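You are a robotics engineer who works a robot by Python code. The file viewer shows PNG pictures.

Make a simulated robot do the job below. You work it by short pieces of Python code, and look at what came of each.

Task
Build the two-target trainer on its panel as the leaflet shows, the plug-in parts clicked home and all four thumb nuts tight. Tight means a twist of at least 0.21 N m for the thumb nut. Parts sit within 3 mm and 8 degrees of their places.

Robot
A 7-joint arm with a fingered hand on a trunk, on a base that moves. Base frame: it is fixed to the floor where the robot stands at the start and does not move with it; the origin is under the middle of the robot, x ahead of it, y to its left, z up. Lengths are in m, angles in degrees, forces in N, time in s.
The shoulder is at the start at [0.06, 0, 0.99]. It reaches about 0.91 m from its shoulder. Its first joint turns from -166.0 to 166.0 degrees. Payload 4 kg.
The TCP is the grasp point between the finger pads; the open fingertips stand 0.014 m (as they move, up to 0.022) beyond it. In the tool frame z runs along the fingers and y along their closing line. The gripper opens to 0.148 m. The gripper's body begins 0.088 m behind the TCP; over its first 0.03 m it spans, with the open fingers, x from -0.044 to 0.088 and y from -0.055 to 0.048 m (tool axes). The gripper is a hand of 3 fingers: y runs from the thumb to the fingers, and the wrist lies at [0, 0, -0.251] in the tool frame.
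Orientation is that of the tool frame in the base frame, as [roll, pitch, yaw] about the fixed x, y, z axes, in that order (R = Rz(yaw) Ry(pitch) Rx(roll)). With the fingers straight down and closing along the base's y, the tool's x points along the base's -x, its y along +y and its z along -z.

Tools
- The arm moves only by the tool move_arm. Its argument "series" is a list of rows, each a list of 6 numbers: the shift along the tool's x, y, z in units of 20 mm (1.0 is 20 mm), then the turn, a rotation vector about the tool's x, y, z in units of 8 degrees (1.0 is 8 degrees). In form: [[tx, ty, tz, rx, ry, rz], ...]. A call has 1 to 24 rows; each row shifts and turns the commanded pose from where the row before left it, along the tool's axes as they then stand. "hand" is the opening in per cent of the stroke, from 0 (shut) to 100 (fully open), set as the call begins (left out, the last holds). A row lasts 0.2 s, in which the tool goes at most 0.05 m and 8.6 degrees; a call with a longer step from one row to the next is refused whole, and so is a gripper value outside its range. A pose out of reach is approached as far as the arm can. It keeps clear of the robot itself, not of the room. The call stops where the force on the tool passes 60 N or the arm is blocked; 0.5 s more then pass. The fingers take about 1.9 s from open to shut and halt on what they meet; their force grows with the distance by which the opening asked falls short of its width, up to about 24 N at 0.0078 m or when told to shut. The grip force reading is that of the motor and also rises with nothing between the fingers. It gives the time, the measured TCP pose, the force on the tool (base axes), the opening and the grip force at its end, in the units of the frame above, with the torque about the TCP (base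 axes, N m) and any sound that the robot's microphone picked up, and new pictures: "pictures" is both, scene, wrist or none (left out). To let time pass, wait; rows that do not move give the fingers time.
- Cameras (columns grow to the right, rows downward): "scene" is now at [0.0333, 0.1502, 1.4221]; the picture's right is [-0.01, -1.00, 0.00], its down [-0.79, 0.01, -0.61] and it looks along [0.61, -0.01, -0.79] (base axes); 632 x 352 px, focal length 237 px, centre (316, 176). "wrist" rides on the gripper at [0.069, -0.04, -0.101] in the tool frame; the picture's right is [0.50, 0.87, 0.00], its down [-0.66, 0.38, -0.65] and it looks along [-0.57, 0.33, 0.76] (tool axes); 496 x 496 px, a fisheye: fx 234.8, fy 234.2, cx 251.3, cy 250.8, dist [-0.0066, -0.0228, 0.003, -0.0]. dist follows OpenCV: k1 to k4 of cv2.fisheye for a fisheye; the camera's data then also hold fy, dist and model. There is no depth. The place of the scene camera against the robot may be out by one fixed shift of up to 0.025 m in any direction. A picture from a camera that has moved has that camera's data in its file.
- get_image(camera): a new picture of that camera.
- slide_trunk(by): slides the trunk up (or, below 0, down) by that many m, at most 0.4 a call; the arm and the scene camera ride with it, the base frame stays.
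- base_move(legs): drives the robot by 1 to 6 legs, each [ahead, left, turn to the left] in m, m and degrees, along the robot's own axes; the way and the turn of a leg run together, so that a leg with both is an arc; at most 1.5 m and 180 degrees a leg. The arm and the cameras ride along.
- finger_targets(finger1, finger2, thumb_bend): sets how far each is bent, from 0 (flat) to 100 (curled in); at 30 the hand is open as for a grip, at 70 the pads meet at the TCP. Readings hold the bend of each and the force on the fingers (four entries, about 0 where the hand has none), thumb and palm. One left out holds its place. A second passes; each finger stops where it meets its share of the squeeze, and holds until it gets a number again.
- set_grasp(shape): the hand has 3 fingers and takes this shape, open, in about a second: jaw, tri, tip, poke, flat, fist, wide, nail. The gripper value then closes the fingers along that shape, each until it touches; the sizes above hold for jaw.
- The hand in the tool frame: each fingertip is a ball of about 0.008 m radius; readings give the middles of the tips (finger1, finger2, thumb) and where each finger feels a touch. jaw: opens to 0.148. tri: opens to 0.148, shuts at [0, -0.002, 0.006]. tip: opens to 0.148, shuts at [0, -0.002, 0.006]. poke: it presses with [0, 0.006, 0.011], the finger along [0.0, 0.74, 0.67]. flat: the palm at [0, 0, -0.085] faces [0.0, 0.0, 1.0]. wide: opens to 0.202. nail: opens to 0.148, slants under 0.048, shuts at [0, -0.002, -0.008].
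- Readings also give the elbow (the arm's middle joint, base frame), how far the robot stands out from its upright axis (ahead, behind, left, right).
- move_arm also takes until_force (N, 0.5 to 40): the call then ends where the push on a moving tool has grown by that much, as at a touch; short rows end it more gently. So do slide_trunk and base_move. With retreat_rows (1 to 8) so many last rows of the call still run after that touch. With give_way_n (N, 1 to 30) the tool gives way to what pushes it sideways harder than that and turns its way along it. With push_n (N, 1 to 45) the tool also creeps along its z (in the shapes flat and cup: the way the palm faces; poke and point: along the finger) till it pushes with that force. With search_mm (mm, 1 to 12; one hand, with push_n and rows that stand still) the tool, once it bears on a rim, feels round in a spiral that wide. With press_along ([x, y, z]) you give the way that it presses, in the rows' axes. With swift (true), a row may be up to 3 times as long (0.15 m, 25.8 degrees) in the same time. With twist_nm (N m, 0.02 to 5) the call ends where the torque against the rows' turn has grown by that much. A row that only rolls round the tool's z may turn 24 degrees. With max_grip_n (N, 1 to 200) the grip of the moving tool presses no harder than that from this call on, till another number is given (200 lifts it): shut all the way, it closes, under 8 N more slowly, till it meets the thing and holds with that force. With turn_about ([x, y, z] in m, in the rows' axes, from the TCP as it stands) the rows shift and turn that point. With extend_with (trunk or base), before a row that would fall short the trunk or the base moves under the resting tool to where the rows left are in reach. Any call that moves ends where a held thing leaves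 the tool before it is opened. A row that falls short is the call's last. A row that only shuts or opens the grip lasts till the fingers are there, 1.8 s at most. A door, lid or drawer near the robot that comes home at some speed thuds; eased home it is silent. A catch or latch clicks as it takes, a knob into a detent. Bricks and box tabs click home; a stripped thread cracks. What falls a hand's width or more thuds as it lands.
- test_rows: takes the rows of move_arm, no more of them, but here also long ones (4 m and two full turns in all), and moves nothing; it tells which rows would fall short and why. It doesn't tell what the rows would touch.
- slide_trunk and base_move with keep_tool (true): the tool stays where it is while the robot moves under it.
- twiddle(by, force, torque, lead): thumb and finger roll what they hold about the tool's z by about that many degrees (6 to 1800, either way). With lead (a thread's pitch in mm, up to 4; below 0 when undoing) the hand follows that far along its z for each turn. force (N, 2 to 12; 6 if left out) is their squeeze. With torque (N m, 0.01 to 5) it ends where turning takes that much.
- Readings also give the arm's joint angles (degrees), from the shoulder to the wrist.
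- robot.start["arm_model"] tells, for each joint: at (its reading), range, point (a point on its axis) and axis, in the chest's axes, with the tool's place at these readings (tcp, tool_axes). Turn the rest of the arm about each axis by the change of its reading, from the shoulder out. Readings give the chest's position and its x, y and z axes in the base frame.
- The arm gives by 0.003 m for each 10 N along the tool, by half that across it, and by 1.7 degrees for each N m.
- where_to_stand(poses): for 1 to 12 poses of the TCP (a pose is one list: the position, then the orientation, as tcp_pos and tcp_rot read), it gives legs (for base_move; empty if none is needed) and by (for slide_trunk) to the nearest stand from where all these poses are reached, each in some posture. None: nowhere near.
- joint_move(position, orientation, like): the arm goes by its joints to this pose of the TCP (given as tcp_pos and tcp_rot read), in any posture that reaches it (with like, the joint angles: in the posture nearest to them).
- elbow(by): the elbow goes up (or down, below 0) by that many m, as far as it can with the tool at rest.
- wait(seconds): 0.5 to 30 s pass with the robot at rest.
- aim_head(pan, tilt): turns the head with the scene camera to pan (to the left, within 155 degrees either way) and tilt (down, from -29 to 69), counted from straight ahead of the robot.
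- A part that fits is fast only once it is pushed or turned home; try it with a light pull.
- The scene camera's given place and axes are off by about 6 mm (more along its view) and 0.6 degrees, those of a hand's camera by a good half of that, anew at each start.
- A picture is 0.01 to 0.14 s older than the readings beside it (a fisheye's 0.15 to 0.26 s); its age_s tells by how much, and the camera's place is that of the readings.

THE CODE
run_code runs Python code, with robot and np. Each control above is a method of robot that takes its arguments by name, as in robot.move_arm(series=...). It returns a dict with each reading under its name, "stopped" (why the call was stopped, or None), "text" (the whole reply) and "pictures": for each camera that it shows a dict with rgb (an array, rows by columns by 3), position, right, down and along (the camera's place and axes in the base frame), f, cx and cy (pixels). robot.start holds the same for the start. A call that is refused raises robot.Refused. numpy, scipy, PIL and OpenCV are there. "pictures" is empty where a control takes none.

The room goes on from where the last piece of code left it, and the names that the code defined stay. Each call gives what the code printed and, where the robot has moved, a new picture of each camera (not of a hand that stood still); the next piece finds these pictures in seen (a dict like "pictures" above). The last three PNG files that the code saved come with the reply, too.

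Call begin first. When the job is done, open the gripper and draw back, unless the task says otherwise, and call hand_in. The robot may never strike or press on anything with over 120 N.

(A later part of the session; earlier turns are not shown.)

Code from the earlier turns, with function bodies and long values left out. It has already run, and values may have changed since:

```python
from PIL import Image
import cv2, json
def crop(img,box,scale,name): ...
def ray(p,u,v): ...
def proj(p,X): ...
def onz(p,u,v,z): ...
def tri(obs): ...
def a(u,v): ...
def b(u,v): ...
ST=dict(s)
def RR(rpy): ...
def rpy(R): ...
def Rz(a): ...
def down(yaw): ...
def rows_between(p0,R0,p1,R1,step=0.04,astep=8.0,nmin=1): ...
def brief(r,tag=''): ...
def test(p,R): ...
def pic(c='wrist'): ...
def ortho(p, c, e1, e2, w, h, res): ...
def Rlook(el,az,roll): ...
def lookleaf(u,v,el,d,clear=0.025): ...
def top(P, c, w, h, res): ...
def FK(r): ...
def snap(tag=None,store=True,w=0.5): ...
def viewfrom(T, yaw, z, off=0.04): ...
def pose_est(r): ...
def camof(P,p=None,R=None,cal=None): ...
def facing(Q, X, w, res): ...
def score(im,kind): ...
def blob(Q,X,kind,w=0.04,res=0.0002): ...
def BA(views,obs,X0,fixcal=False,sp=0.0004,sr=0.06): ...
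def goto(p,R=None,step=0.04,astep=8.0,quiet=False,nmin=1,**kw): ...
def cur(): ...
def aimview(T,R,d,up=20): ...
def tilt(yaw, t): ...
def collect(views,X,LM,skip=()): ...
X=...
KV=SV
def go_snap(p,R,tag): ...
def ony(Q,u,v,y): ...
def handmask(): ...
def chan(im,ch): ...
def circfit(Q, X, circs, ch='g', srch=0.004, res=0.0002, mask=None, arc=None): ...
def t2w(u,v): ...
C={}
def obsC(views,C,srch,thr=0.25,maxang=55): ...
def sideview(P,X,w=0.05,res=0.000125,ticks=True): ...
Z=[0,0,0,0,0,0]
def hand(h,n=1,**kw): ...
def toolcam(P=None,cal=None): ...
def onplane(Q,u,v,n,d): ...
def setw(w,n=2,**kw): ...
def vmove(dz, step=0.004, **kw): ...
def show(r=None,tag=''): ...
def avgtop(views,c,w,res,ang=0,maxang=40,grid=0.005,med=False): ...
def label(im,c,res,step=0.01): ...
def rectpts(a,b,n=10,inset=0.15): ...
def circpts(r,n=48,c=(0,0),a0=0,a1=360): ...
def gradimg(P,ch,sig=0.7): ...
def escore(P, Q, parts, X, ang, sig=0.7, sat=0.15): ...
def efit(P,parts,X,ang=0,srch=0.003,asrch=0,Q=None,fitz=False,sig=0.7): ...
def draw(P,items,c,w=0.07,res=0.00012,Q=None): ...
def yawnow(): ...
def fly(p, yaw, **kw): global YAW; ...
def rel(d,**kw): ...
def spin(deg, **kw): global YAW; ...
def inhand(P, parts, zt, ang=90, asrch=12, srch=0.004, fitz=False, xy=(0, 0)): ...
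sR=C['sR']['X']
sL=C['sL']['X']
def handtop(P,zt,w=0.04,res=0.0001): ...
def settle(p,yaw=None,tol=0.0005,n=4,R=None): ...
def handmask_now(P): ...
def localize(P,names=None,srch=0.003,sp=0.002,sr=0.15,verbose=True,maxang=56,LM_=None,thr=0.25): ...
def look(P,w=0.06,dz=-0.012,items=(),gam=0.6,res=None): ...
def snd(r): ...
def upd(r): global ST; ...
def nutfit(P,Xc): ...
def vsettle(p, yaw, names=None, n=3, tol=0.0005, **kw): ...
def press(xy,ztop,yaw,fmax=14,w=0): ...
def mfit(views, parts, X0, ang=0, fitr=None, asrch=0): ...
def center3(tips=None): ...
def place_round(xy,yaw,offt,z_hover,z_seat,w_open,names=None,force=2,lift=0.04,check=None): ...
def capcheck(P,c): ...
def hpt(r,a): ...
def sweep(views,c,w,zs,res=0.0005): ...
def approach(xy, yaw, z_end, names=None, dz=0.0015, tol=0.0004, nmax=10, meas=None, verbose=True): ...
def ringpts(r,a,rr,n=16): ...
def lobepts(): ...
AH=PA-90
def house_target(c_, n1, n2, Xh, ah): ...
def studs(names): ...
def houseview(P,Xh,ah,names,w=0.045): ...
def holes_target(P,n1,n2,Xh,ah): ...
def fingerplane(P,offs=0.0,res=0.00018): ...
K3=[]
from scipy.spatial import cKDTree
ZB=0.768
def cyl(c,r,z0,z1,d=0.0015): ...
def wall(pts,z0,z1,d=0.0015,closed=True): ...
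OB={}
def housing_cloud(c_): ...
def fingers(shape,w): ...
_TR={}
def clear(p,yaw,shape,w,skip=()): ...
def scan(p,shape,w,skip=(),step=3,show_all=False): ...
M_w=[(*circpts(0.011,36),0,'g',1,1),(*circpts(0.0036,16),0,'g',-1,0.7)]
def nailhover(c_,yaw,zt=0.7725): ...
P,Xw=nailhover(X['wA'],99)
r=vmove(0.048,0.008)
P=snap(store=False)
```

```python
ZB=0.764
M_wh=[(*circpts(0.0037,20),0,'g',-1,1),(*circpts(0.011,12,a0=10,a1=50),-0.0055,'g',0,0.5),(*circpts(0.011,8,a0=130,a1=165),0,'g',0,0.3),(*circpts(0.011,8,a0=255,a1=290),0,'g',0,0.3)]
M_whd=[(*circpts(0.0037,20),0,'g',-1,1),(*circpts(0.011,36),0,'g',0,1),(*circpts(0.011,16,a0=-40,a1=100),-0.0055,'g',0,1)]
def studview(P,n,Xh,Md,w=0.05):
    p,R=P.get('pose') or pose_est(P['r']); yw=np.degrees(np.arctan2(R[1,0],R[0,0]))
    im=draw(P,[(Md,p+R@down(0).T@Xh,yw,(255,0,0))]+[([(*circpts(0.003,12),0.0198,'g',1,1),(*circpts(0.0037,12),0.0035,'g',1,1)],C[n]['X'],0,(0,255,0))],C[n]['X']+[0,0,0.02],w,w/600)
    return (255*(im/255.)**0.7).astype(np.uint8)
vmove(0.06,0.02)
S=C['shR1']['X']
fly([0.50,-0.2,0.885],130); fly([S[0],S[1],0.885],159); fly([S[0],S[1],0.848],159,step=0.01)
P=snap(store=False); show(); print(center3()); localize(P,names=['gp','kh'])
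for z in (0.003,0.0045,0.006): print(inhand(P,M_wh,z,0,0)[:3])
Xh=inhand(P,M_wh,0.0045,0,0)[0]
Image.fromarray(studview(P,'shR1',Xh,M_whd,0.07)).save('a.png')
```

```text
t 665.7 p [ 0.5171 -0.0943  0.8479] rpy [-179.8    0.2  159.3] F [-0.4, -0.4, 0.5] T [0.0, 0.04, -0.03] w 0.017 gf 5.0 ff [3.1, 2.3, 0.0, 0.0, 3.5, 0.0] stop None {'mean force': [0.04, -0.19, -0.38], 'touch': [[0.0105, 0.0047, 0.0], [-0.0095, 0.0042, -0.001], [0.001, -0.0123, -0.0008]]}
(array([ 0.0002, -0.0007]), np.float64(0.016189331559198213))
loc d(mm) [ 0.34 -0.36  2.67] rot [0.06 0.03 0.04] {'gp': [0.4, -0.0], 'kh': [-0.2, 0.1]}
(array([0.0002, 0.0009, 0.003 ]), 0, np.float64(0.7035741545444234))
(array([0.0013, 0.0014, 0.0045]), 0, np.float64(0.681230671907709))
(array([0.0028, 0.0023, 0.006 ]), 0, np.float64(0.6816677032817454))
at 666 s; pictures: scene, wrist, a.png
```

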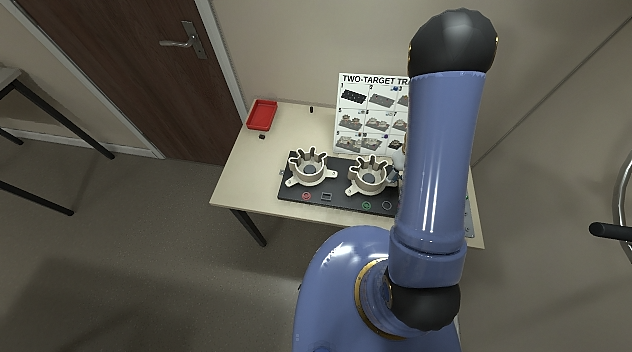

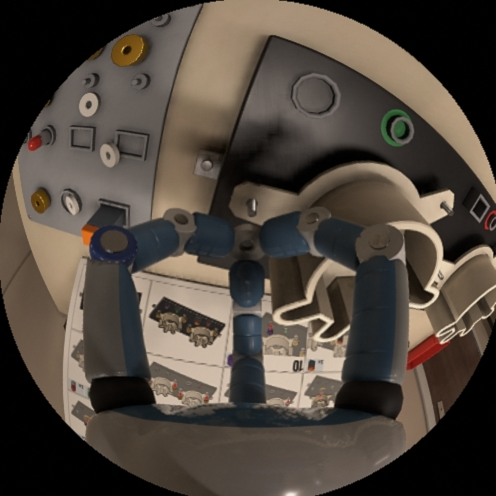

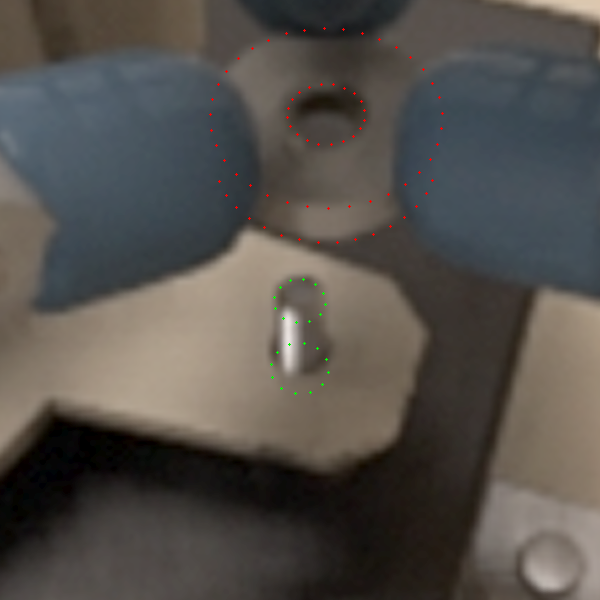

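```python
off=Rz(159)[:2,:2]@np.array([0.0003,0.0008])
P=approach(S[:2]-off,159,0.8305,['gp','kh'],dz=0.004,nmax=5,tol=0.0005); show()
print(inhand(P,M_wh,0.003,0,0)[:3])
im1=studview(P,'shR1',np.array([0.0003,0.0008,0.003]),M_whd,0.04)
r=vmove(0.814-cur()[0][2],0.001,until_force=1.5); show()
P=snap(store=False); localize(P,names=['gp','kh'])
Image.fromarray(np.hstack([im1,studview(P,'shR1',np.array([0.0003,0.0008,0.003]),M_whd,0.04)])).save('a.png')
```

```text
appr [-1.77  2.36] h 20.3 yaw -0.32
  appr [0.99 0.17] h 10.1 yaw 0.09
  appr [ 0.03 -0.54] h 6.4 yaw 0.14
  appr [-1.01 -0.31] h 2.6 yaw 0.25
  appr [-0.15  0.66] h -0.2 yaw 0.22
 t 671.3 p [ 0.516  -0.0928  0.8273] rpy [-179.9    0.2  158.7] F [-0.4, 0.0, -0.7] T [0.0, 0.05, -0.02] w 0.0179 gf 4.6 ff [1.8, 2.3, 0.0, 0.0, 2.4, 0.0] stop None {'mean force': [0.15, 0.07, -0.19], 'touch': [[0.0091, 0.0043, -0.0019], [-0.009, 0.0048, -0.0026], [0.0004, -0.0118, -0.0017]]}
(array([-0.0002,  0.0014,  0.003 ]), 0, np.float64(0.7853460731240699))
 t 674.6 p [ 0.5161 -0.093   0.8129] rpy [-179.9    0.2  158.7] F [-0.5, -0.5, -0.9] T [0.01, 0.01, 0.01] w 0.0179 gf 5.1 ff [1.9, 2.7, 0.0, 0.0, 2.6, 0.0] stop None {'touch': [[0.0095, 0.0038, -0.0016], [-0.0087, 0.0045, -0.0021], [0.0004, -0.0117, -0.0013]]}
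loc d(mm) [0.28 0.09 2.35] rot [ 0.06  0.03 -0.02] {'gp': [0.1, 0.1], 'kh': [-0.1, -0.1]}
at 675 s; pictures: scene, wrist, a.png
```

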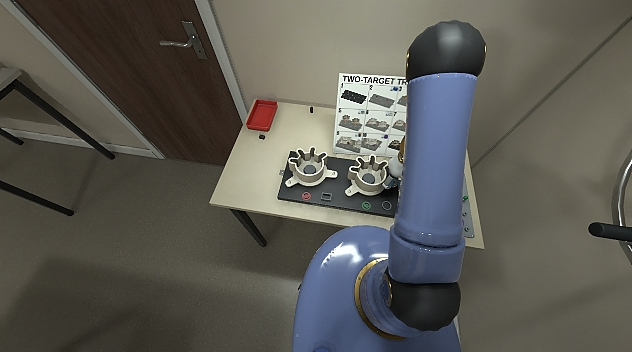

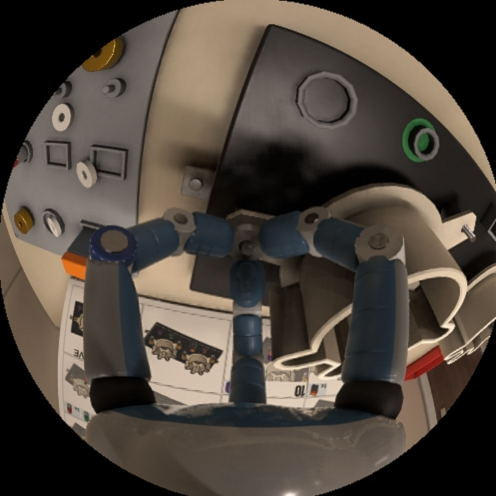

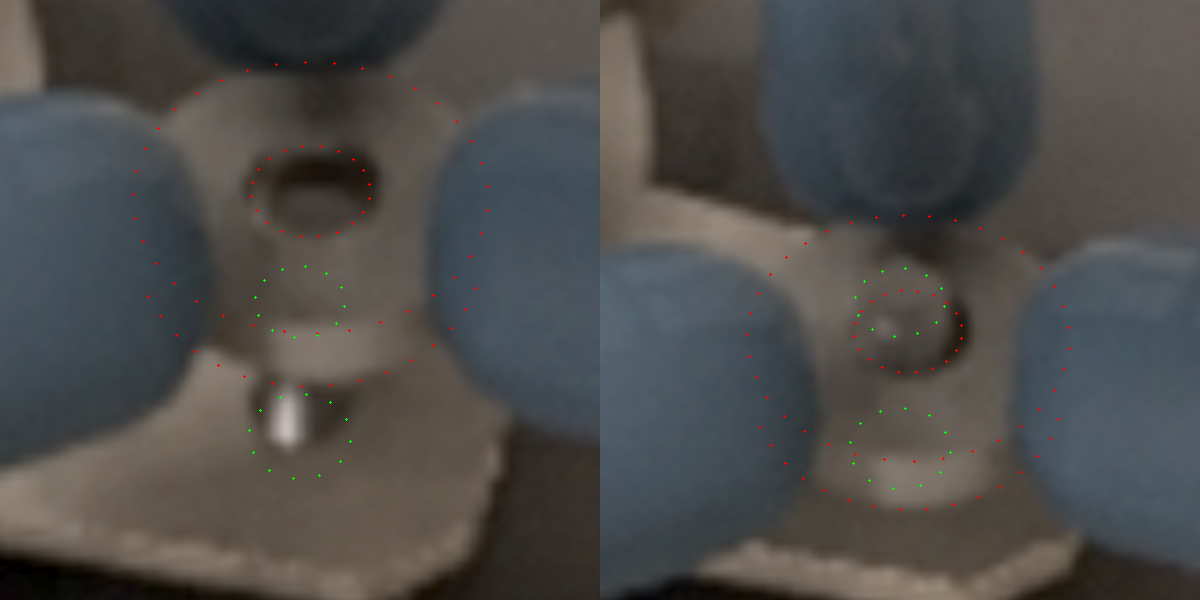

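```python
setw(0.028); show(); vmove(0.035,0.005)
P=snap(store=False); localize(P,names=['gp','kh'])
im1=studview(P,'shR1',np.array([0,0,0.1]),[],0.05)
print(efit(P,[(*circpts(0.011,36),0,'g',0,1)],[S[0],S[1],0.812],srch=0.002))
vmove(0.035,0.02)
Image.fromarray(np.hstack([im1,cv2.resize(sideview(P,[S[0],S[1],0.812],0.05),(600,600))])).save('a.png')
for n in OB:
    pass
OB.pop('wA')
for n in ('wB','wC','wD'): print(n,scan([*X[n][:2],0.766],'nail',0.030,[n]))
```

```text
t 676.4 p [ 0.516  -0.0931  0.8129] rpy [-179.8    0.2  158.8] F [-0.6, 0.0, -0.7] T [0.0, -0.03, 0.04] w 0.0278 gf 0.0 ff [0.1, 0.1, 0.1, 0.0, 0.1, 0.0] stop None {'mean force': [-0.37, 0.37, 0.21]}
loc d(mm) [-0.18  0.18  1.64] rot [0.06 0.03 0.09] {'gp': [0.6, -0.2], 'kh': [-0.2, 0.2]}
(array([ 0.5162, -0.0929,  0.812 ]), 0, np.float64(0.6983967843204324))
wB (63, np.float64(-5.8), 'peg1')
wC (96, np.float64(-2.5), 'h2')
wD (93, np.float64(-5.2), 'h3')
at 680 s; pictures: scene, wrist, a.png
```

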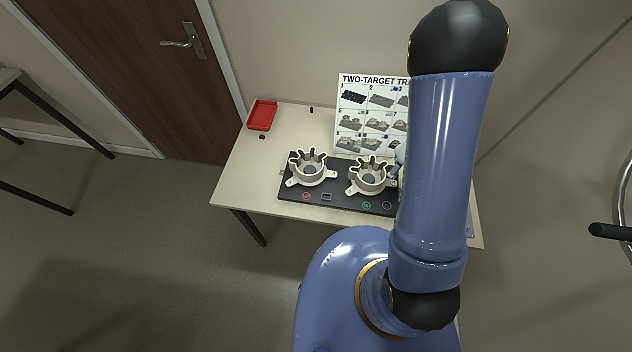

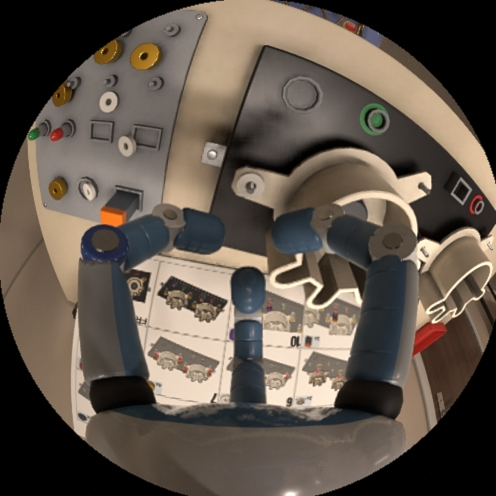

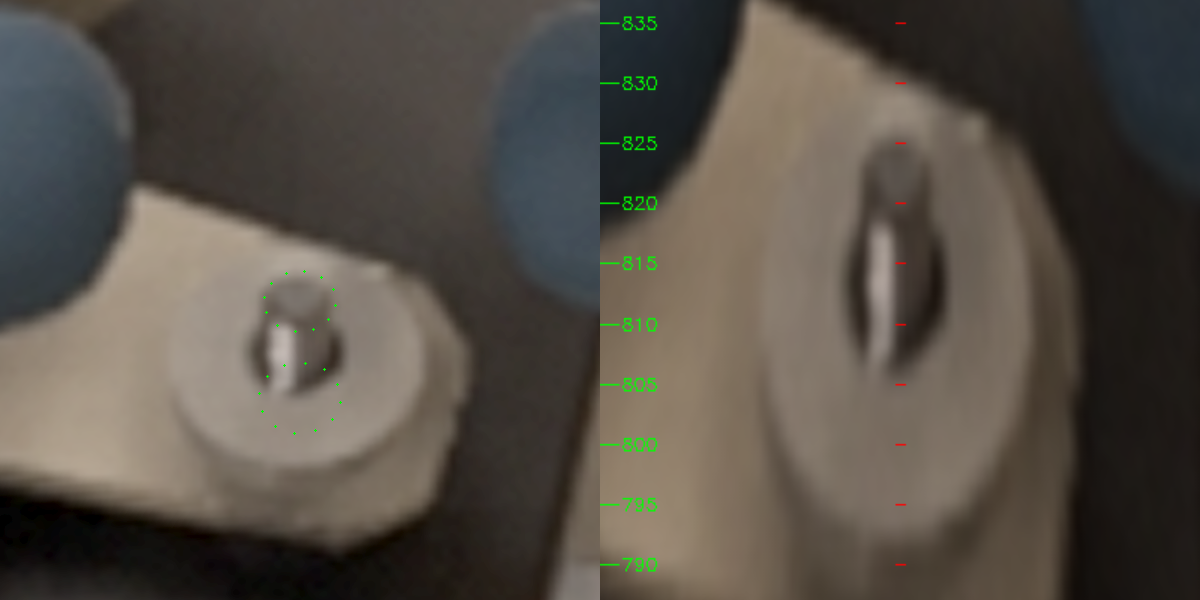

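```python
for n in ('wB','wC','wD'): print(n,'tip',scan([*X[n][:2],0.7808],'tip',0.028,[n]))
def best_spots(xr,yr,shape,z,skip,w=0.029):
    res=[]
    for x in np.arange(xr[0],xr[1]+1e-9,0.004):
        for y in np.arange(yr[0],yr[1]+1e-9,0.004):
            # washer itself must be free
            d=min(cKDTree(o[:,:2]).query([x,y])[0] for n,o in OB.items() if n not in skip and n[0]!='H')
            if d<0.012: continue
            yb,c_,n_=scan([x,y,z],shape,w,skip,step=6); res.append((c_,round(x,3),round(y,3),yb,n_))
    return sorted(res,reverse=True)[:8]
print(best_spots((0.444,0.464),(-0.272,-0.204),'nail',0.766,['wB']))
print(best_spots((0.508,0.536),(-0.272,-0.204),'nail',0.766,['wC']))
```

```text
wB tip (54, np.float64(-2.8), 'peg1')
wC tip (6, np.float64(-2.6), 'h2')
wD tip (93, np.float64(-5.9), 'h3')
[(np.float64(-0.2), np.float64(0.456), np.float64(-0.26), 108, 'h1'), (np.float64(-0.2), np.float64(0.444), np.float64(-0.224), 84, 'n4'), (np.float64(-0.3), np.float64(0.456), np.float64(-0.208), 108, 'h1'), (np.float64(-0.5), np.float64(0.448), np.float64(-0.22), 90, 'n2'), (np.float64(-0.5), np.float64(0.448), np.float64(-0.224), 84, 'n2'), (np.float64(-0.5), np.float64(0.444), np.float64(-0.272), 84, 'h5'), (np.float64(-0.6), np.float64(0.452), np.float64(-0.208), 108, 'h1'), (np.float64(-0.7), np.float64(0.46), np.float64(-0.208), 108, 'wC')]
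[(np.float64(2.9), np.float64(0.512), np.float64(-0.232), 78, 'h1'), (np.float64(2.8), np.float64(0.532), np.float64(-0.252), 24, 'h4'), (np.float64(2.8), np.float64(0.528), np.float64(-0.252), 24, 'wD'), (np.float64(2.6), np.float64(0.516), np.float64(-0.232), 78, 'h2'), (np.float64(2.4), np.float64(0.536), np.float64(-0.256), 30, 'wD'), (np.float64(2.4), np.float64(0.508), np.float64(-0.232), 78, 'h1'), (np.float64(2.3), np.float64(0.508), np.float64(-0.228), 84, 'h2'), (np.float64(2.2), np.float64(0.536), np.float64(-0.252), 24, 'h4')]
at 680 s; pictures: none, as the robot has not moved
```

```python
for n in ('h1','h2','h3','h4','h5','h6'): OB[n]=OB[n]-[0,0,0.0015]
def pathyaw(pts,z,shape,w,skip):
    res=[(min(clear([*p,z],y,shape,w,skip)[0] for p in pts),y) for y in range(0,120,6)]
    return max(res)
def drag(pts,yaw,ztop,f=2.0,w=0.003):
    if ST['shape']!='tip': upd(robot.set_grasp(shape='tip'))
    setw(w,max_grip_n=8)
    fly([*pts[0],max(cur()[0][2],0.85)],yaw); fly([*pts[0],ztop+0.025],yaw); settle([*pts[0],ztop+0.021],yaw)
    r=vmove(-0.016,0.001,until_force=1.5); show()
    r=upd(robot.move_arm(series=[Z]*3,push_n=f)); show()
    R0=cur()[1]; rows=[]
    for a_,b_ in zip(pts[:-1],pts[1:]):
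        d=np.array([*(np.array(b_)-a_),0]); n=int(np.ceil(np.linalg.norm(d)/0.0015)); t=R0.T@d/n/0.02
        rows+=[[float(t[0]),float(t[1]),0,0,0,0]]*n
    while rows:
        r=upd(robot.move_arm(series=rows[:8],push_n=f)); rows=rows[8:]; show()
        if r['stopped'] or np.hypot(*r['force'][:2])>7: break
    r=upd(robot.move_arm(series=[Z]*3,push_n=f)); show()
    vmove(0.035,0.007); setw(0.045)
    return snap(store=False)
pts=[(0.4994,-0.2178),(0.514,-0.233)]
print(pathyaw(pts,0.787,'tip',0.003,['wC']))
yb=pathyaw(pts,0.787,'tip',0.003,['wC'])[1]; yb=yb+120 if yb<60 else yb
fly([0.5,-0.2,0.885],yb)
P=drag(pts,yb,0.776)
Xw,_,sc=efit(P,M_w,[0.514,-0.233,0.772],srch=0.006); print(Xw,sc)
Image.fromarray(draw(P,[(M_w,Xw,0,(255,0,0))],Xw,0.09,0.00015)).save('a.png')
```

```text
(np.float64(0.0008560775799337627), 6)
 t 692.6 p [ 0.4998 -0.2179  0.7906] rpy [-180.     0.4  126.1] F [0.3, -0.6, 0.5] T [-0.01, 0.0, 0.04] w 0.0033 gf 0.1 ff [0.7, 0.0, 0.1, 0.0, 0.3, 0.0] stop stopped in row 9: the force on the tool changed by as much as was asked; the commanded pose now lies on the row's line, as far along as the tool got {'touch': [[0.0064, 0.0034, 0.0143], None, None], 'stopped in row 9': "the force on the tool changed by as much as was asked; the commanded pose now lies on the row's line, as far along as the tool got"}
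 t 693.4 p [ 0.4999 -0.218   0.7903] rpy [-180.     0.4  126.1] F [-0.6, 0.6, 3.7] T [0.02, 0.06, 0.0] w 0.0034 gf 0.0 ff [2.5, 0.1, 0.1, 0.1, 0.8, 0.0] stop None {'mean force': [0.0, -0.1, 1.04], 'touch': [[0.0068, 0.004, 0.0159], None, [0.0029, -0.0106, 0.0154]]}
 t 695.5 p [ 0.5079 -0.2261  0.7891] rpy [180.    0.3 126.1] F [0.2, -0.9, 0.4] T [0.02, 0.03, 0.0] w 0.0033 gf 0.0 ff [0.2, 0.0, 0.0, 0.0, 0.1, 0.0] stop None {}
 t 697.5 p [ 0.5138 -0.2326  0.7867] rpy [-180.     0.3  126. ] F [-1.2, 0.5, 2.8] T [0.01, 0.06, -0.03] w 0.0033 gf 0.0 ff [3.2, 0.0, 0.0, 0.0, 0.0, 0.0] stop None {'touch': [[0.009, -0.0003, 0.0152], None, None]}
 t 698.5 p [ 0.5141 -0.2327  0.7868] rpy [180.    0.3 126. ] F [-0.4, -0.5, 1.9] T [-0.01, 0.02, 0.0] w 0.0031 gf 0.1 ff [1.9, 0.1, 0.0, 0.1, 0.1, 0.1] stop None {'mean force': [-0.41, 0.09, 1.81], 'touch': [[0.0097, 0.0005, 0.015], None, None]}
[ 0.5119 -0.2333  0.772 ] 0.13525582539163108
at 702 s; pictures: scene, wrist, a.png
```

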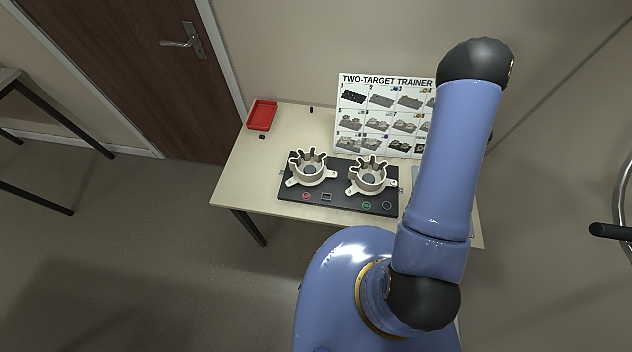

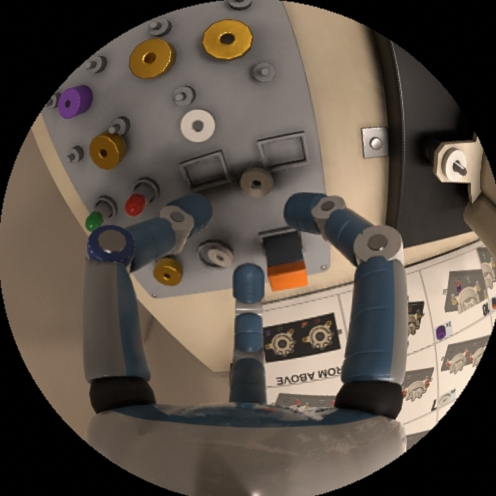

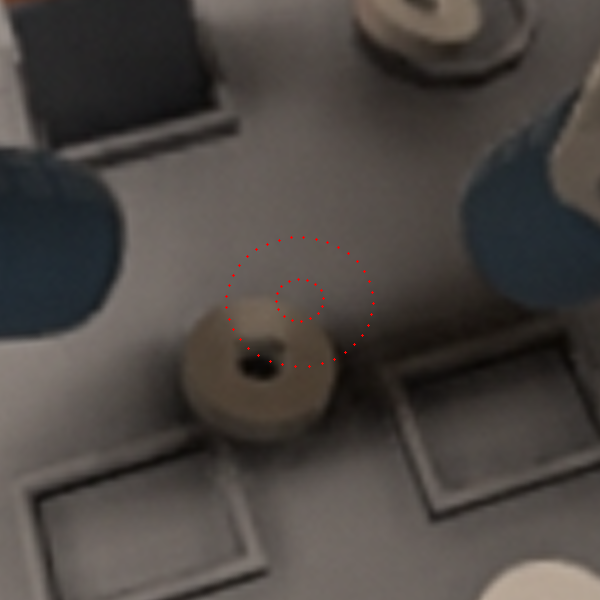

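```python
vmove(0.05,0.02); hand(100)
p,R=viewfrom((0.505,-0.235),126,0.87,0.01); fly(p,126); Pa=snap(store=False)
p,R=viewfrom((0.505,-0.235),70,0.87,0.09); fly(p,70); Pb=snap(store=False)
Xw,_,sc=mfit([Pa,Pb],M_w,[0.5047,-0.2232,0.773]); print(Xw,sc)
ims=[draw(P_,[(M_w,Xw,0,(255,0,0))],Xw,0.07,0.00014) for P_ in (Pa,Pb)]
print(scan([*Xw[:2],0.766],'nail',0.029,['wC']))
r=upd(robot.set_grasp(shape='poke')); r=upd(robot.wait(seconds=0.5)); print(r['fingertips'],r['bend'])
Image.fromarray(np.hstack(ims)).save('a.png')
```

```text
[ 0.5047 -0.2234  0.7723] 1.1299448178224194
(93, np.float64(2.1), 'h2')
[[0.0173, 0.0092, -0.0323], [-0.0154, 0.0094, -0.0321], [-0.0003, -0.0004, 0.0064]] [78.0, 78.0, 88.0]
at 710 s; pictures: scene, wrist, a.png
```

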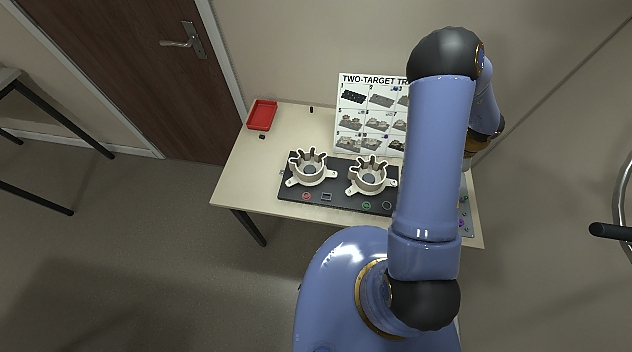

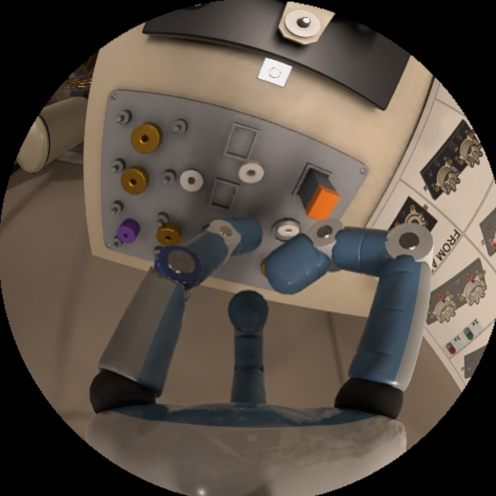

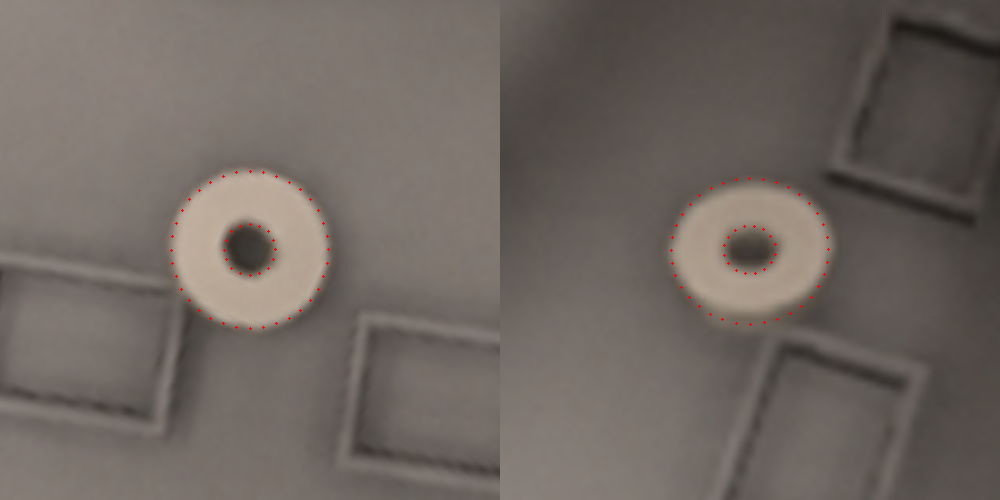

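```python
def pokedrag(pts,yaw,ztop,f=2.0,fmax=7):
    if ST['shape']!='poke': upd(robot.set_grasp(shape='poke'))
    o=(down(yaw)@np.array([0,0.002,0]))[:2]; st=np.array(pts[0])-o
    fly([*st,max(cur()[0][2],0.85)],yaw); fly([*st,ztop+0.03],yaw); settle([*st,ztop+0.022],yaw)
    r=vmove(-0.016,0.001,until_force=1.5); show()
    r=upd(robot.move_arm(series=[Z]*3,push_n=f,press_along=[0,0,1])); show()
    R0=cur()[1]; rows=[]
    for a_,b_ in zip(pts[:-1],pts[1:]):
        d=np.array([*(np.array(b_)-a_),0]); n=int(np.ceil(np.linalg.norm(d)/0.0012)); t=R0.T@d/n/0.02
        rows+=[[float(t[0]),float(t[1]),0,0,0,0]]*n
    while rows:
        r=upd(robot.move_arm(series=rows[:6],push_n=f,press_along=[0,0,1])); rows=rows[6:]; print(np.round(cur()[0],4),r['force'],r.get('touch'),r['stopped'])
        if r['stopped'] or np.hypot(*r['force'][:2])>fmax: break
    r=upd(robot.move_arm(series=[Z]*3,push_n=f,press_along=[0,0,1]))
    vmove(0.02,0.005); vmove(0.05,0.02)
    return snap(store=False)
P=pokedrag([Xw[:2],(0.5135,-0.2325)],45,0.7723)
Xw,_,sc=efit(P,M_w,[0.5125,-0.2315,0.7715],srch=0.007); print(Xw,sc)
Image.fromarray(draw(P,[(M_w,Xw,0,(255,0,0))],Xw,0.09,0.00018)).save('a.png')
```

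```text
t 716.3 p [ 0.5042 -0.2227  0.7882] rpy [179.9  -0.2  45. ] F [0.4, 0.2, 1.7] T [0.0, 0.03, 0.01] w 0.0 gf 0.0 ff [0.1, 0.0, 0.0, 0.0, 2.0, 0.0] stop stopped in row 8: the force on the tool changed by as much as was asked; the commanded pose now lies on the row's line, as far along as the tool got {'touch': [None, None, [-0.0015, 0.0007, 0.0132]], 'stopped in row 8': "the force on the tool changed by as much as was asked; the commanded pose now lies on the row's line, as far along as the tool got"}
 t 717.0 p [ 0.5042 -0.2227  0.7881] rpy [179.9  -0.2  45. ] F [1.1, -0.1, 1.9] T [-0.01, -0.03, -0.01] w 0.0 gf 0.1 ff [0.0, 0.1, 0.1, 0.0, 1.8, 0.0] stop None {'mean force': [0.46, -0.75, 1.47], 'touch': [None, None, [0.0006, -0.0004, 0.0134]]}
[ 0.5081 -0.2264  0.7892] [0.5, 0.4, 0.6] [[0.0433, 0.0275, -0.0229], None, None] None
[ 0.5124 -0.2303  0.7885] [0.6, -0.6, 0.8] None None
[ 0.51   -0.2238  0.7715] 1.2725848218787597
at 724 s; pictures: scene, wrist, a.png
```

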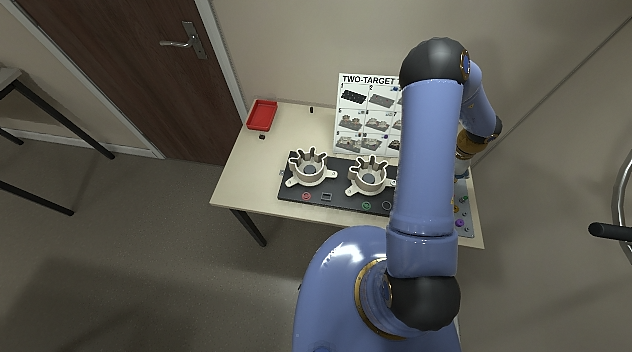

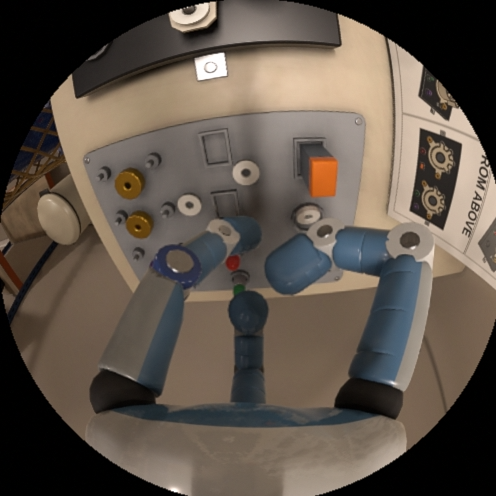

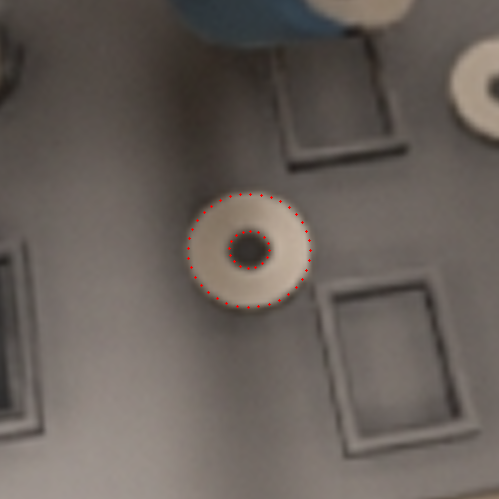

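```python
X['wC']=Xw; print(scan([*Xw[:2],0.766],'nail',0.030,['wC']))
def nailpick(c_,yaw):
    P,Xw=nailhover(c_,yaw,0.7718)
    r=vmove(-0.026,0.002,until_force=3); show()
    if cur()[0][2]>0.7675: print('stopped high'); return None
    r=upd(robot.move_arm(series=[Z]*3,push_n=3))
    r=upd(robot.move_arm(series=[Z]*4,hand=0,max_grip_n=5,push_n=3)); show()
    r=vmove(0.048,0.008); P=snap(store=False); show(); print(center3())
    return P
yb=scan([*Xw[:2],0.766],'nail',0.030,['wC'])[0]
fly([0.50,-0.225,0.86],yb)
P=nailpick(Xw,yb)
Image.fromarray(look(P,0.05,0.0)).save('a.png')
for z in (0.003,0.0045): print(inhand(P,M_wh,z,0,0)[:3])
```

```text
(96, np.float64(2.9), 'h1')
washer [ 0.5099 -0.2238  0.7718] 1.4181746490720628
  appr [-0.29  0.97] h 23.2 yaw 0.03
  appr [ 0.71 -0.39] h 13.0 yaw -0.01
  appr [0.47 0.46] h 7.1 yaw 0.02
  appr [ 0.01 -0.71] h 2.8 yaw 0.07
  appr [-0.21 -0.52] h 0.3 yaw -0.04
 t 739.6 p [ 0.5106 -0.2235  0.765 ] rpy [179.8   0.   96. ] F [-0.4, -0.1, 1.2] T [0.03, -0.02, 0.02] w 0.0311 gf 0.0 ff [1.2, 0.1, 0.0, 0.0, 0.2, 0.0] stop stopped in row 12: the force on the tool changed by as much as was asked; the commanded pose now lies on the row's line, as far along as the tool got {'touch': [[0.0162, 0.0078, -0.0005], None, None], 'stopped in row 12': "the force on the tool changed by as much as was asked; the commanded pose now lies on the row's line, as far along as the tool got"}
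 t 741.6 p [ 0.5106 -0.224   0.7647] rpy [179.8   0.1  96. ] F [-0.5, 0.2, 2.6] T [-0.02, 0.01, 0.0] w 0.019 gf 4.7 ff [3.7, 3.6, 0.1, 0.1, 3.9, 0.0] stop None {'mean force': [0.27, -0.1, 2.86], 'touch': [[0.0096, 0.0054, -0.0052], [-0.0086, 0.0048, -0.0045], [0.0, -0.0115, -0.0046]]}
 t 743.7 p [ 0.5105 -0.225   0.8125] rpy [179.8   0.1  96. ] F [0.0, -0.3, 1.1] T [0.0, 0.01, 0.0] w 0.0182 gf 4.5 ff [3.0, 3.1, 0.1, 0.1, 2.9, 0.1] stop None {'mean force': [0.16, 0.27, 0.34], 'touch': [[0.009, 0.005, -0.0029], [-0.0094, 0.005, -0.0024], [0.0003, -0.0106, -0.0018]]}
(array([-0.0002,  0.0005]), np.float64(0.0163109096440615))
(array([-0.0003, -0.0001,  0.003 ]), 0, np.float64(0.7625660195105439))
(array([0.0007, 0.0005, 0.0045]), 0, np.float64(0.7447508020936432))
at 744 s; pictures: scene, wrist, a.png
```

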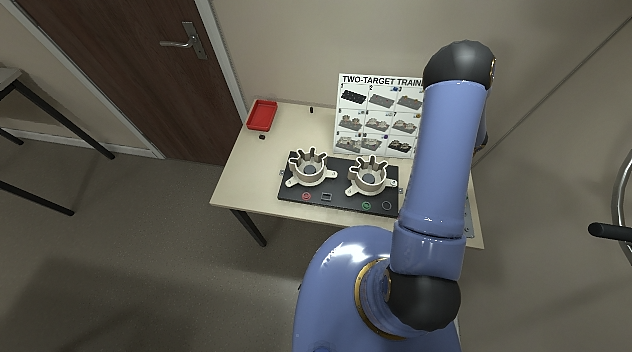

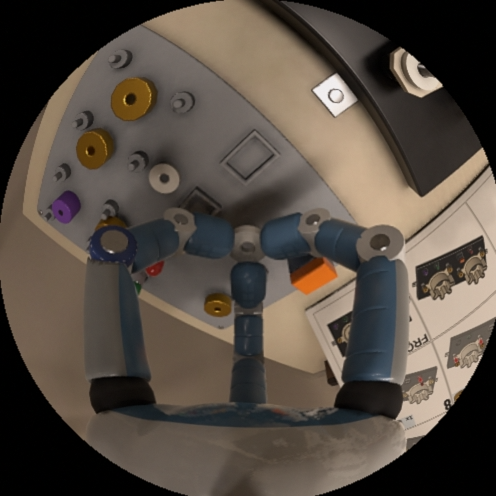

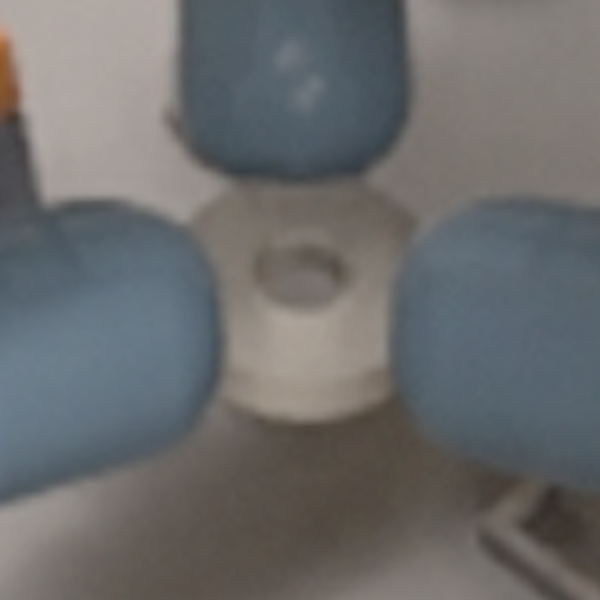

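```python
def washer_to(n,yaw,names,zrel=0.814,wopen=0.028):
    S=C[n]['X']
    vmove(0.885-cur()[0][2],0.02)
    fly([S[0],S[1],0.885],yaw); fly([S[0],S[1],0.85],yaw,step=0.01)
    P=snap(store=False); localize(P,names=names)
    c3=center3()[0]; Xh=inhand(P,M_wh,0.003,0,0,srch=0.002)[0]; print('hand',Xh,c3,ST.get('touch'))
    # slide along the line of sight, half way to the fingers' centre
    e=np.array([0.88,0.475]); k=0.5*(np.array([c3[0],-c3[1]])-Xh[:2])@e; Xh=Xh+np.array([*(e*k),k/0.83])
    im0=studview(P,n,Xh,M_whd,0.06)
    off=Rz(yaw)[:2,:2]@Xh[:2]
    P=approach(S[:2]-off,yaw,0.829,names,dz=0.004,nmax=6,tol=0.0006)
    r=vmove(zrel-cur()[0][2],0.001,until_force=1.5); show()
    P=snap(store=False); localize(P,names=names)
    Image.fromarray(np.hstack([im0,studview(P,n,Xh,M_whd,0.04)])).save('a.png')
    return r
r=washer_to('shR2',168,['gp','gh','kh','rp'])
```

```text
loc d(mm) [0.21 0.21 0.59] rot [-0.03  0.01  0.04] {'gp': [0.5, -0.2], 'gh': [-0.2, 0.1], 'kh': [-0.1, 0.1]}
hand [-0.0006 -0.0001  0.003 ] [-0.0001  0.0001] [[0.0093, 0.0051, -0.0011], [-0.0103, 0.005, -0.0007], [-0.0007, -0.0118, -0.0018]]
  appr [-1.05  0.68] h 23.5 yaw -0.05
  appr [-1.12  0.44] h 12.9 yaw -0.0
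  appr [1.17 0.01] h 7.2 yaw -0.02
  appr [0.18 0.2 ] h 2.7 yaw -0.0
  appr [-0.23 -0.53] h 0.2 yaw 0.02
 t 758.0 p [0.4771 0.0659 0.8127] rpy [180.   -0.1 168. ] F [0.7, 0.0, 0.5] T [0.03, -0.04, 0.03] w 0.0172 gf 4.7 ff [2.4, 3.6, 0.0, 0.0, 3.8, 0.0] stop None {'touch': [[0.009, 0.0043, -0.0009], [-0.01, 0.005, -0.0029], [-0.0009, -0.0107, -0.0016]]}
loc d(mm) [ 0.11 -0.51  0.3 ] rot [-0.01  0.02  0.02] {'gp': [1.3, -1.2], 'gh': [-0.7, 0.5], 'kh': [-0.0, 0.0]}
at 758 s; pictures: scene, wrist, a.png
```

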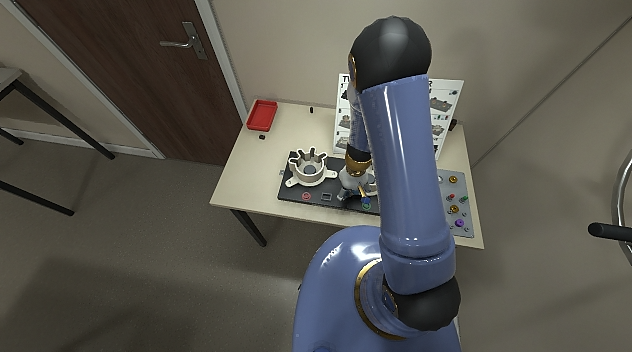

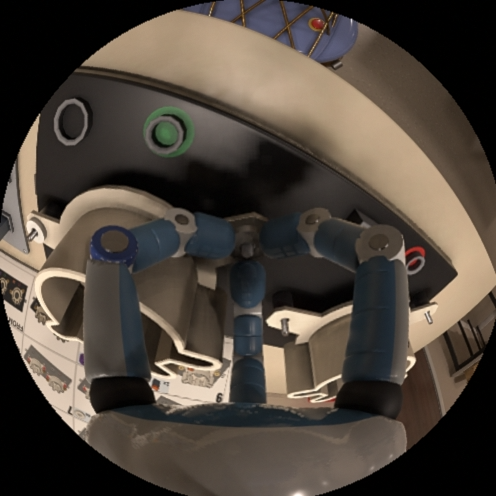

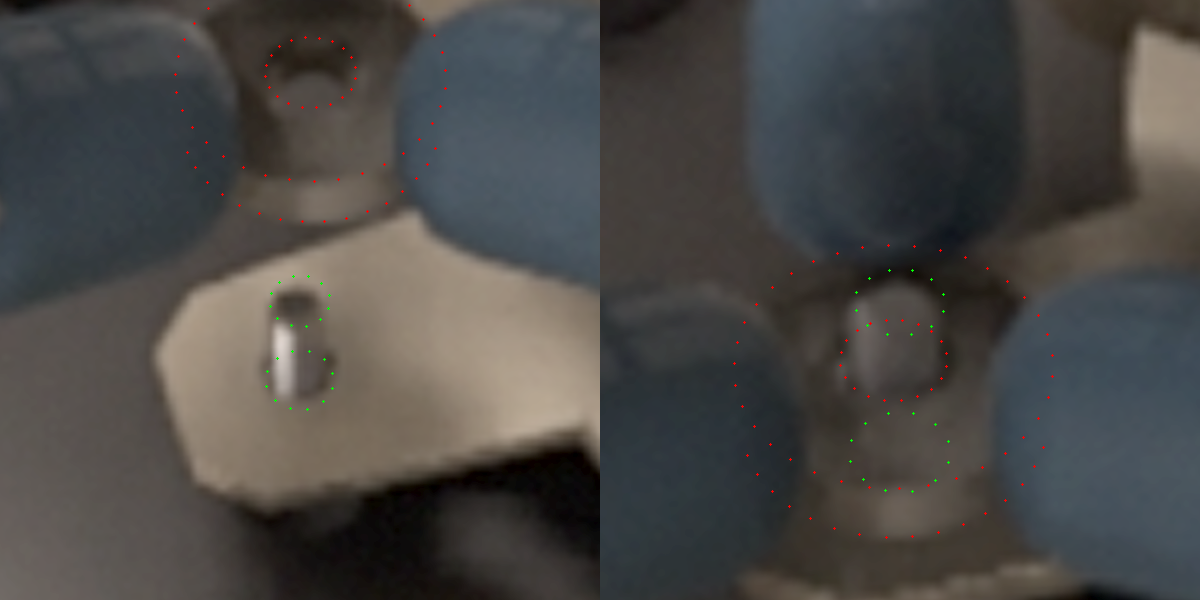

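```python
setw(0.028); vmove(0.035,0.005); P=snap(store=False); localize(P,names=['gp','gh','kh'])
Image.fromarray(studview(P,'shR2',np.array([0,0,0.1]),[],0.06)).save('a.png'); vmove(0.04,0.02)
OB.pop('wC')
print(best_spots((0.444,0.464),(-0.272,-0.204),'nail',0.766,['wB'])[:6])
print(best_spots((0.516,0.536),(-0.312,-0.24),'nail',0.766,['wD'])[:8])
```

```text
loc d(mm) [-0.68  0.04  0.34] rot [-0.02  0.02  0.04] {'gp': [0.7, -0.4], 'gh': [-0.3, 0.2], 'kh': [-0.1, 0.1]}
[(np.float64(1.3), np.float64(0.46), np.float64(-0.208), 108, 'h1'), (np.float64(0.9), np.float64(0.464), np.float64(-0.208), 108, 'h2'), (np.float64(0.9), np.float64(0.456), np.float64(-0.208), 108, 'n2'), (np.float64(0.4), np.float64(0.444), np.float64(-0.272), 84, 'h5'), (np.float64(0.2), np.float64(0.456), np.float64(-0.26), 108, 'h1'), (np.float64(0.1), np.float64(0.464), np.float64(-0.224), 18, 'peg1')]
[(np.float64(4.0), np.float64(0.532), np.float64(-0.256), 30, 'h3'), (np.float64(3.9), np.float64(0.536), np.float64(-0.252), 18, 'h3'), (np.float64(3.8), np.float64(0.536), np.float64(-0.256), 30, 'h4'), (np.float64(3.8), np.float64(0.528), np.float64(-0.256), 30, 'h3'), (np.float64(3.7), np.float64(0.532), np.float64(-0.248), 12, 'red'), (np.float64(3.4), np.float64(0.528), np.float64(-0.252), 24, 'red'), (np.float64(3.3), np.float64(0.532), np.float64(-0.252), 18, 'h3'), (np.float64(2.7), np.float64(0.524), np.float64(-0.26), 36, 'h3')]
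at 763 s; pictures: scene, wrist, a.png
```

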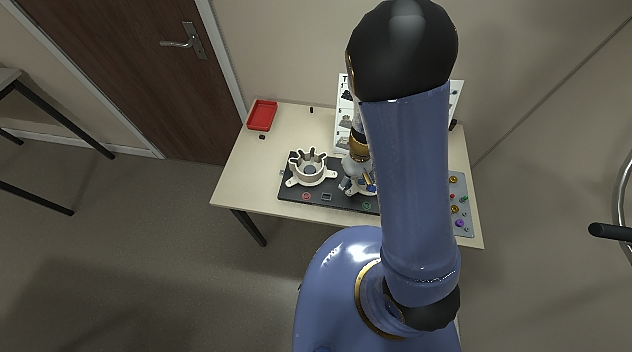

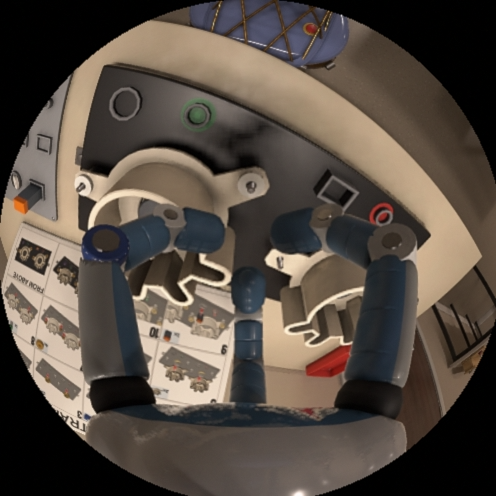

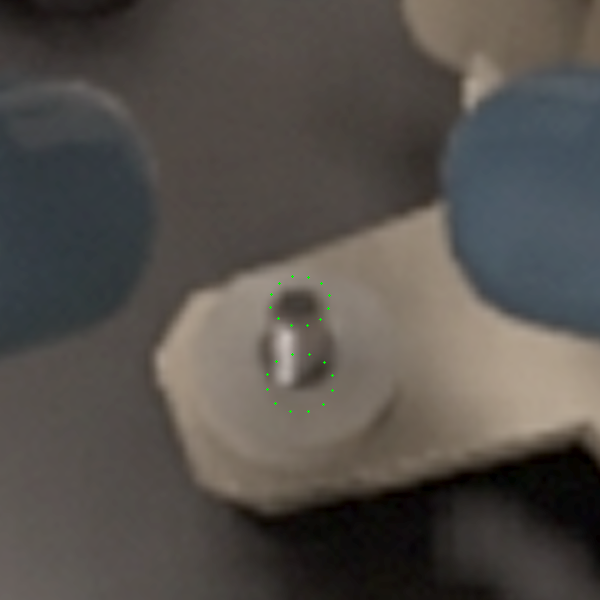

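```python
fly([0.46,-0.2,0.885],168)
P=pokedrag([(0.452,-0.240),(0.4595,-0.2065)],168,0.7715,f=2.5)
Xw,_,sc=efit(P,M_w,[0.458,-0.211,0.7718],srch=0.008); print(Xw,sc)
Image.fromarray(draw(P,[(M_w,Xw,0,(255,0,0))],Xw,0.1,0.0002)).save('a.png')
print(scan([*Xw[:2],0.766],'nail',0.030,['wB']))
```

```text
t 772.0 p [ 0.4504 -0.242   0.7852] rpy [-179.9   -0.1  168. ] F [0.1, -0.9, 1.3] T [0.01, -0.02, -0.01] w 0.0 gf 0.1 ff [0.0, 0.0, 0.0, 0.0, 1.7, 0.1] stop stopped in row 10: the force on the tool changed by as much as was asked; the commanded pose now lies on the row's line, as far along as the tool got {'touch': [None, None, [0.0037, 0.0014, 0.0148]], 'stopped in row 10': "the force on the tool changed by as much as was asked; the commanded pose now lies on the row's line, as far along as the tool got"}
 t 773.0 p [ 0.4504 -0.2421  0.7853] rpy [-179.9   -0.1  168. ] F [1.1, -0.2, 3.0] T [0.0, 0.02, 0.01] w 0.0 gf 0.1 ff [0.0, 0.0, 0.1, 0.1, 2.3, 0.0] stop None {'mean force': [0.35, 0.27, 1.89], 'touch': [None, None, [0.0044, -0.0002, 0.0155]]}
[ 0.4523 -0.2341  0.7856] [0.9, 0.3, 1.7] [None, None, [0.0041, 0.0005, 0.0151]] None
[ 0.4537 -0.2282  0.7863] [-0.6, -0.9, 3.8] [None, None, [0.0041, 0.0015, 0.0145]] None
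[ 0.4541 -0.2218  0.7853] [-1.1, -1.7, 4.8] [None, None, [0.0042, 0.0019, 0.0144]] None
[ 0.4559 -0.2132  0.7855] [-0.7, 0.4, 1.5] [None, None, [0.0044, 0.0008, 0.0143]] None
[ 0.4578 -0.2077  0.7855] [-0.4, -0.5, 3.5] [None, None, [0.0029, 0.0018, 0.0155]] None
[ 0.4581 -0.2074  0.7718] 1.3201667962482961
(108, np.float64(0.9), 'n2')
at 785 s; pictures: scene, wrist, a.png
```

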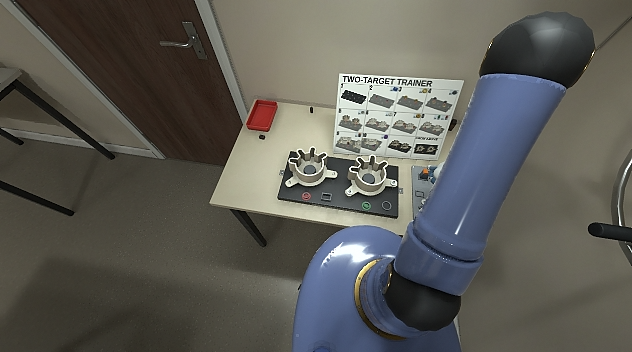

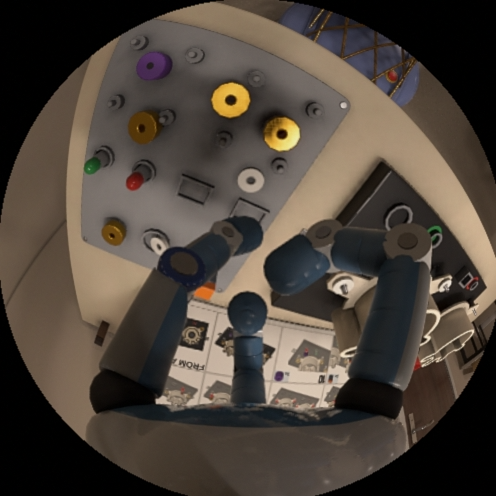

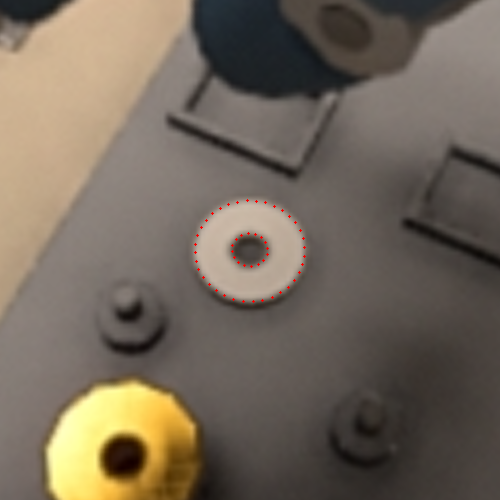

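```python
X['wB']=Xw
fly([0.458,-0.2074,0.86],108)
P=nailpick(Xw,108)
assert P is not None and ST['width']>0.014
r=washer_to('shL2',168,['rp','rh','gp'])
```

```text
washer [ 0.4576 -0.2061  0.7718] 1.093080179198834
  appr [-0.24  1.91] h 25.8 yaw 0.29
  appr [-0.37 -0.37] h 13.0 yaw 0.31
  appr [-0.97  1.07] h 7.3 yaw 0.27
  appr [-0.02 -0.51] h 3.7 yaw 0.3
  appr [ 0.38 -0.61] h -0.7 yaw 0.34
  appr [0.48 0.48] h -0.7 yaw 0.29
 t 801.1 p [ 0.4566 -0.206   0.7654] rpy [180.   -0.  107.7] F [0.9, 0.3, 1.0] T [-0.04, 0.0, 0.0] w 0.0312 gf 0.1 ff [0.5, 0.4, 0.0, 0.0, 0.2, 0.1] stop stopped in row 12: the force on the tool changed by as much as was asked; the commanded pose now lies on the row's line, as far along as the tool got {'touch': [[0.0174, 0.0065, -0.0006], [-0.0167, 0.0066, -0.0005], None], 'stopped in row 12': "the force on the tool changed by as much as was asked; the commanded pose now lies on the row's line, as far along as the tool got"}
 t 803.0 p [ 0.4571 -0.2066  0.7646] rpy [180.    0.  107.7] F [0.0, -0.5, 1.6] T [-0.01, 0.01, 0.0] w 0.0196 gf 4.8 ff [3.1, 3.1, 0.0, 0.1, 2.1, 0.0] stop None {'mean force': [-0.04, 0.22, 2.64], 'touch': [[0.0085, 0.0051, -0.0069], [-0.0095, 0.0055, -0.0058], [0.0, -0.0116, -0.0051]]}
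 t 805.2 p [ 0.4572 -0.2068  0.8115] rpy [180.   -0.  107.7] F [0.9, 0.3, -0.1] T [0.01, -0.01, 0.0] w 0.019 gf 5.8 ff [1.9, 1.8, 0.1, 0.0, 2.6, 0.0] stop None {'mean force': [0.06, -0.15, -0.15], 'touch': [[0.0088, 0.0042, -0.0026], [-0.0087, 0.0051, -0.0023], [0.0003, -0.0121, -0.002]]}
(array([-0.0002, -0.0013]), np.float64(0.016612632749533948))
loc d(mm) [-0.3  -1.07  0.09] rot [-0.    0.01  0.  ] {'rp': [0.4, -0.2], 'rh': [-0.4, 0.2]}
hand [-0.0002 -0.0002  0.003 ] [-0.0004  0.0003] [[0.0084, 0.0057, -0.002], [-0.0104, 0.0048, -0.0015], [-0.0002, -0.0117, -0.0016]]
  appr [-0.87  0.3 ] h 22.1 yaw 0.19
  appr [-0.07  0.31] h 12.4 yaw -0.22
  appr [ 0.37 -0.09] h 6.6 yaw -0.23
  appr [ 0.45 -0.04] h 2.9 yaw -0.21
  appr [-0.01  0.85] h -0.4 yaw -0.19
  appr [ 0.04 -0.35] h -0.5 yaw -0.2
 t 821.7 p [0.5119 0.279  0.8139] rpy [-179.9   -0.2  168.2] F [0.2, 0.8, -0.9] T [0.0, -0.01, 0.02] w 0.017 gf 5.1 ff [2.9, 2.8, 0.1, 0.1, 3.9, 0.0] stop None {'touch': [[0.0096, 0.0034, -0.0002], [-0.01, 0.0037, -0.0023], [0.0, -0.0115, -0.0011]]}
loc d(mm) [-0.13  0.05  0.13] rot [ 0.01  0.02 -0.  ] {'rp': [1.3, -0.9], 'rh': [-0.8, 0.7]}
at 822 s; pictures: scene, wrist, a.png
```

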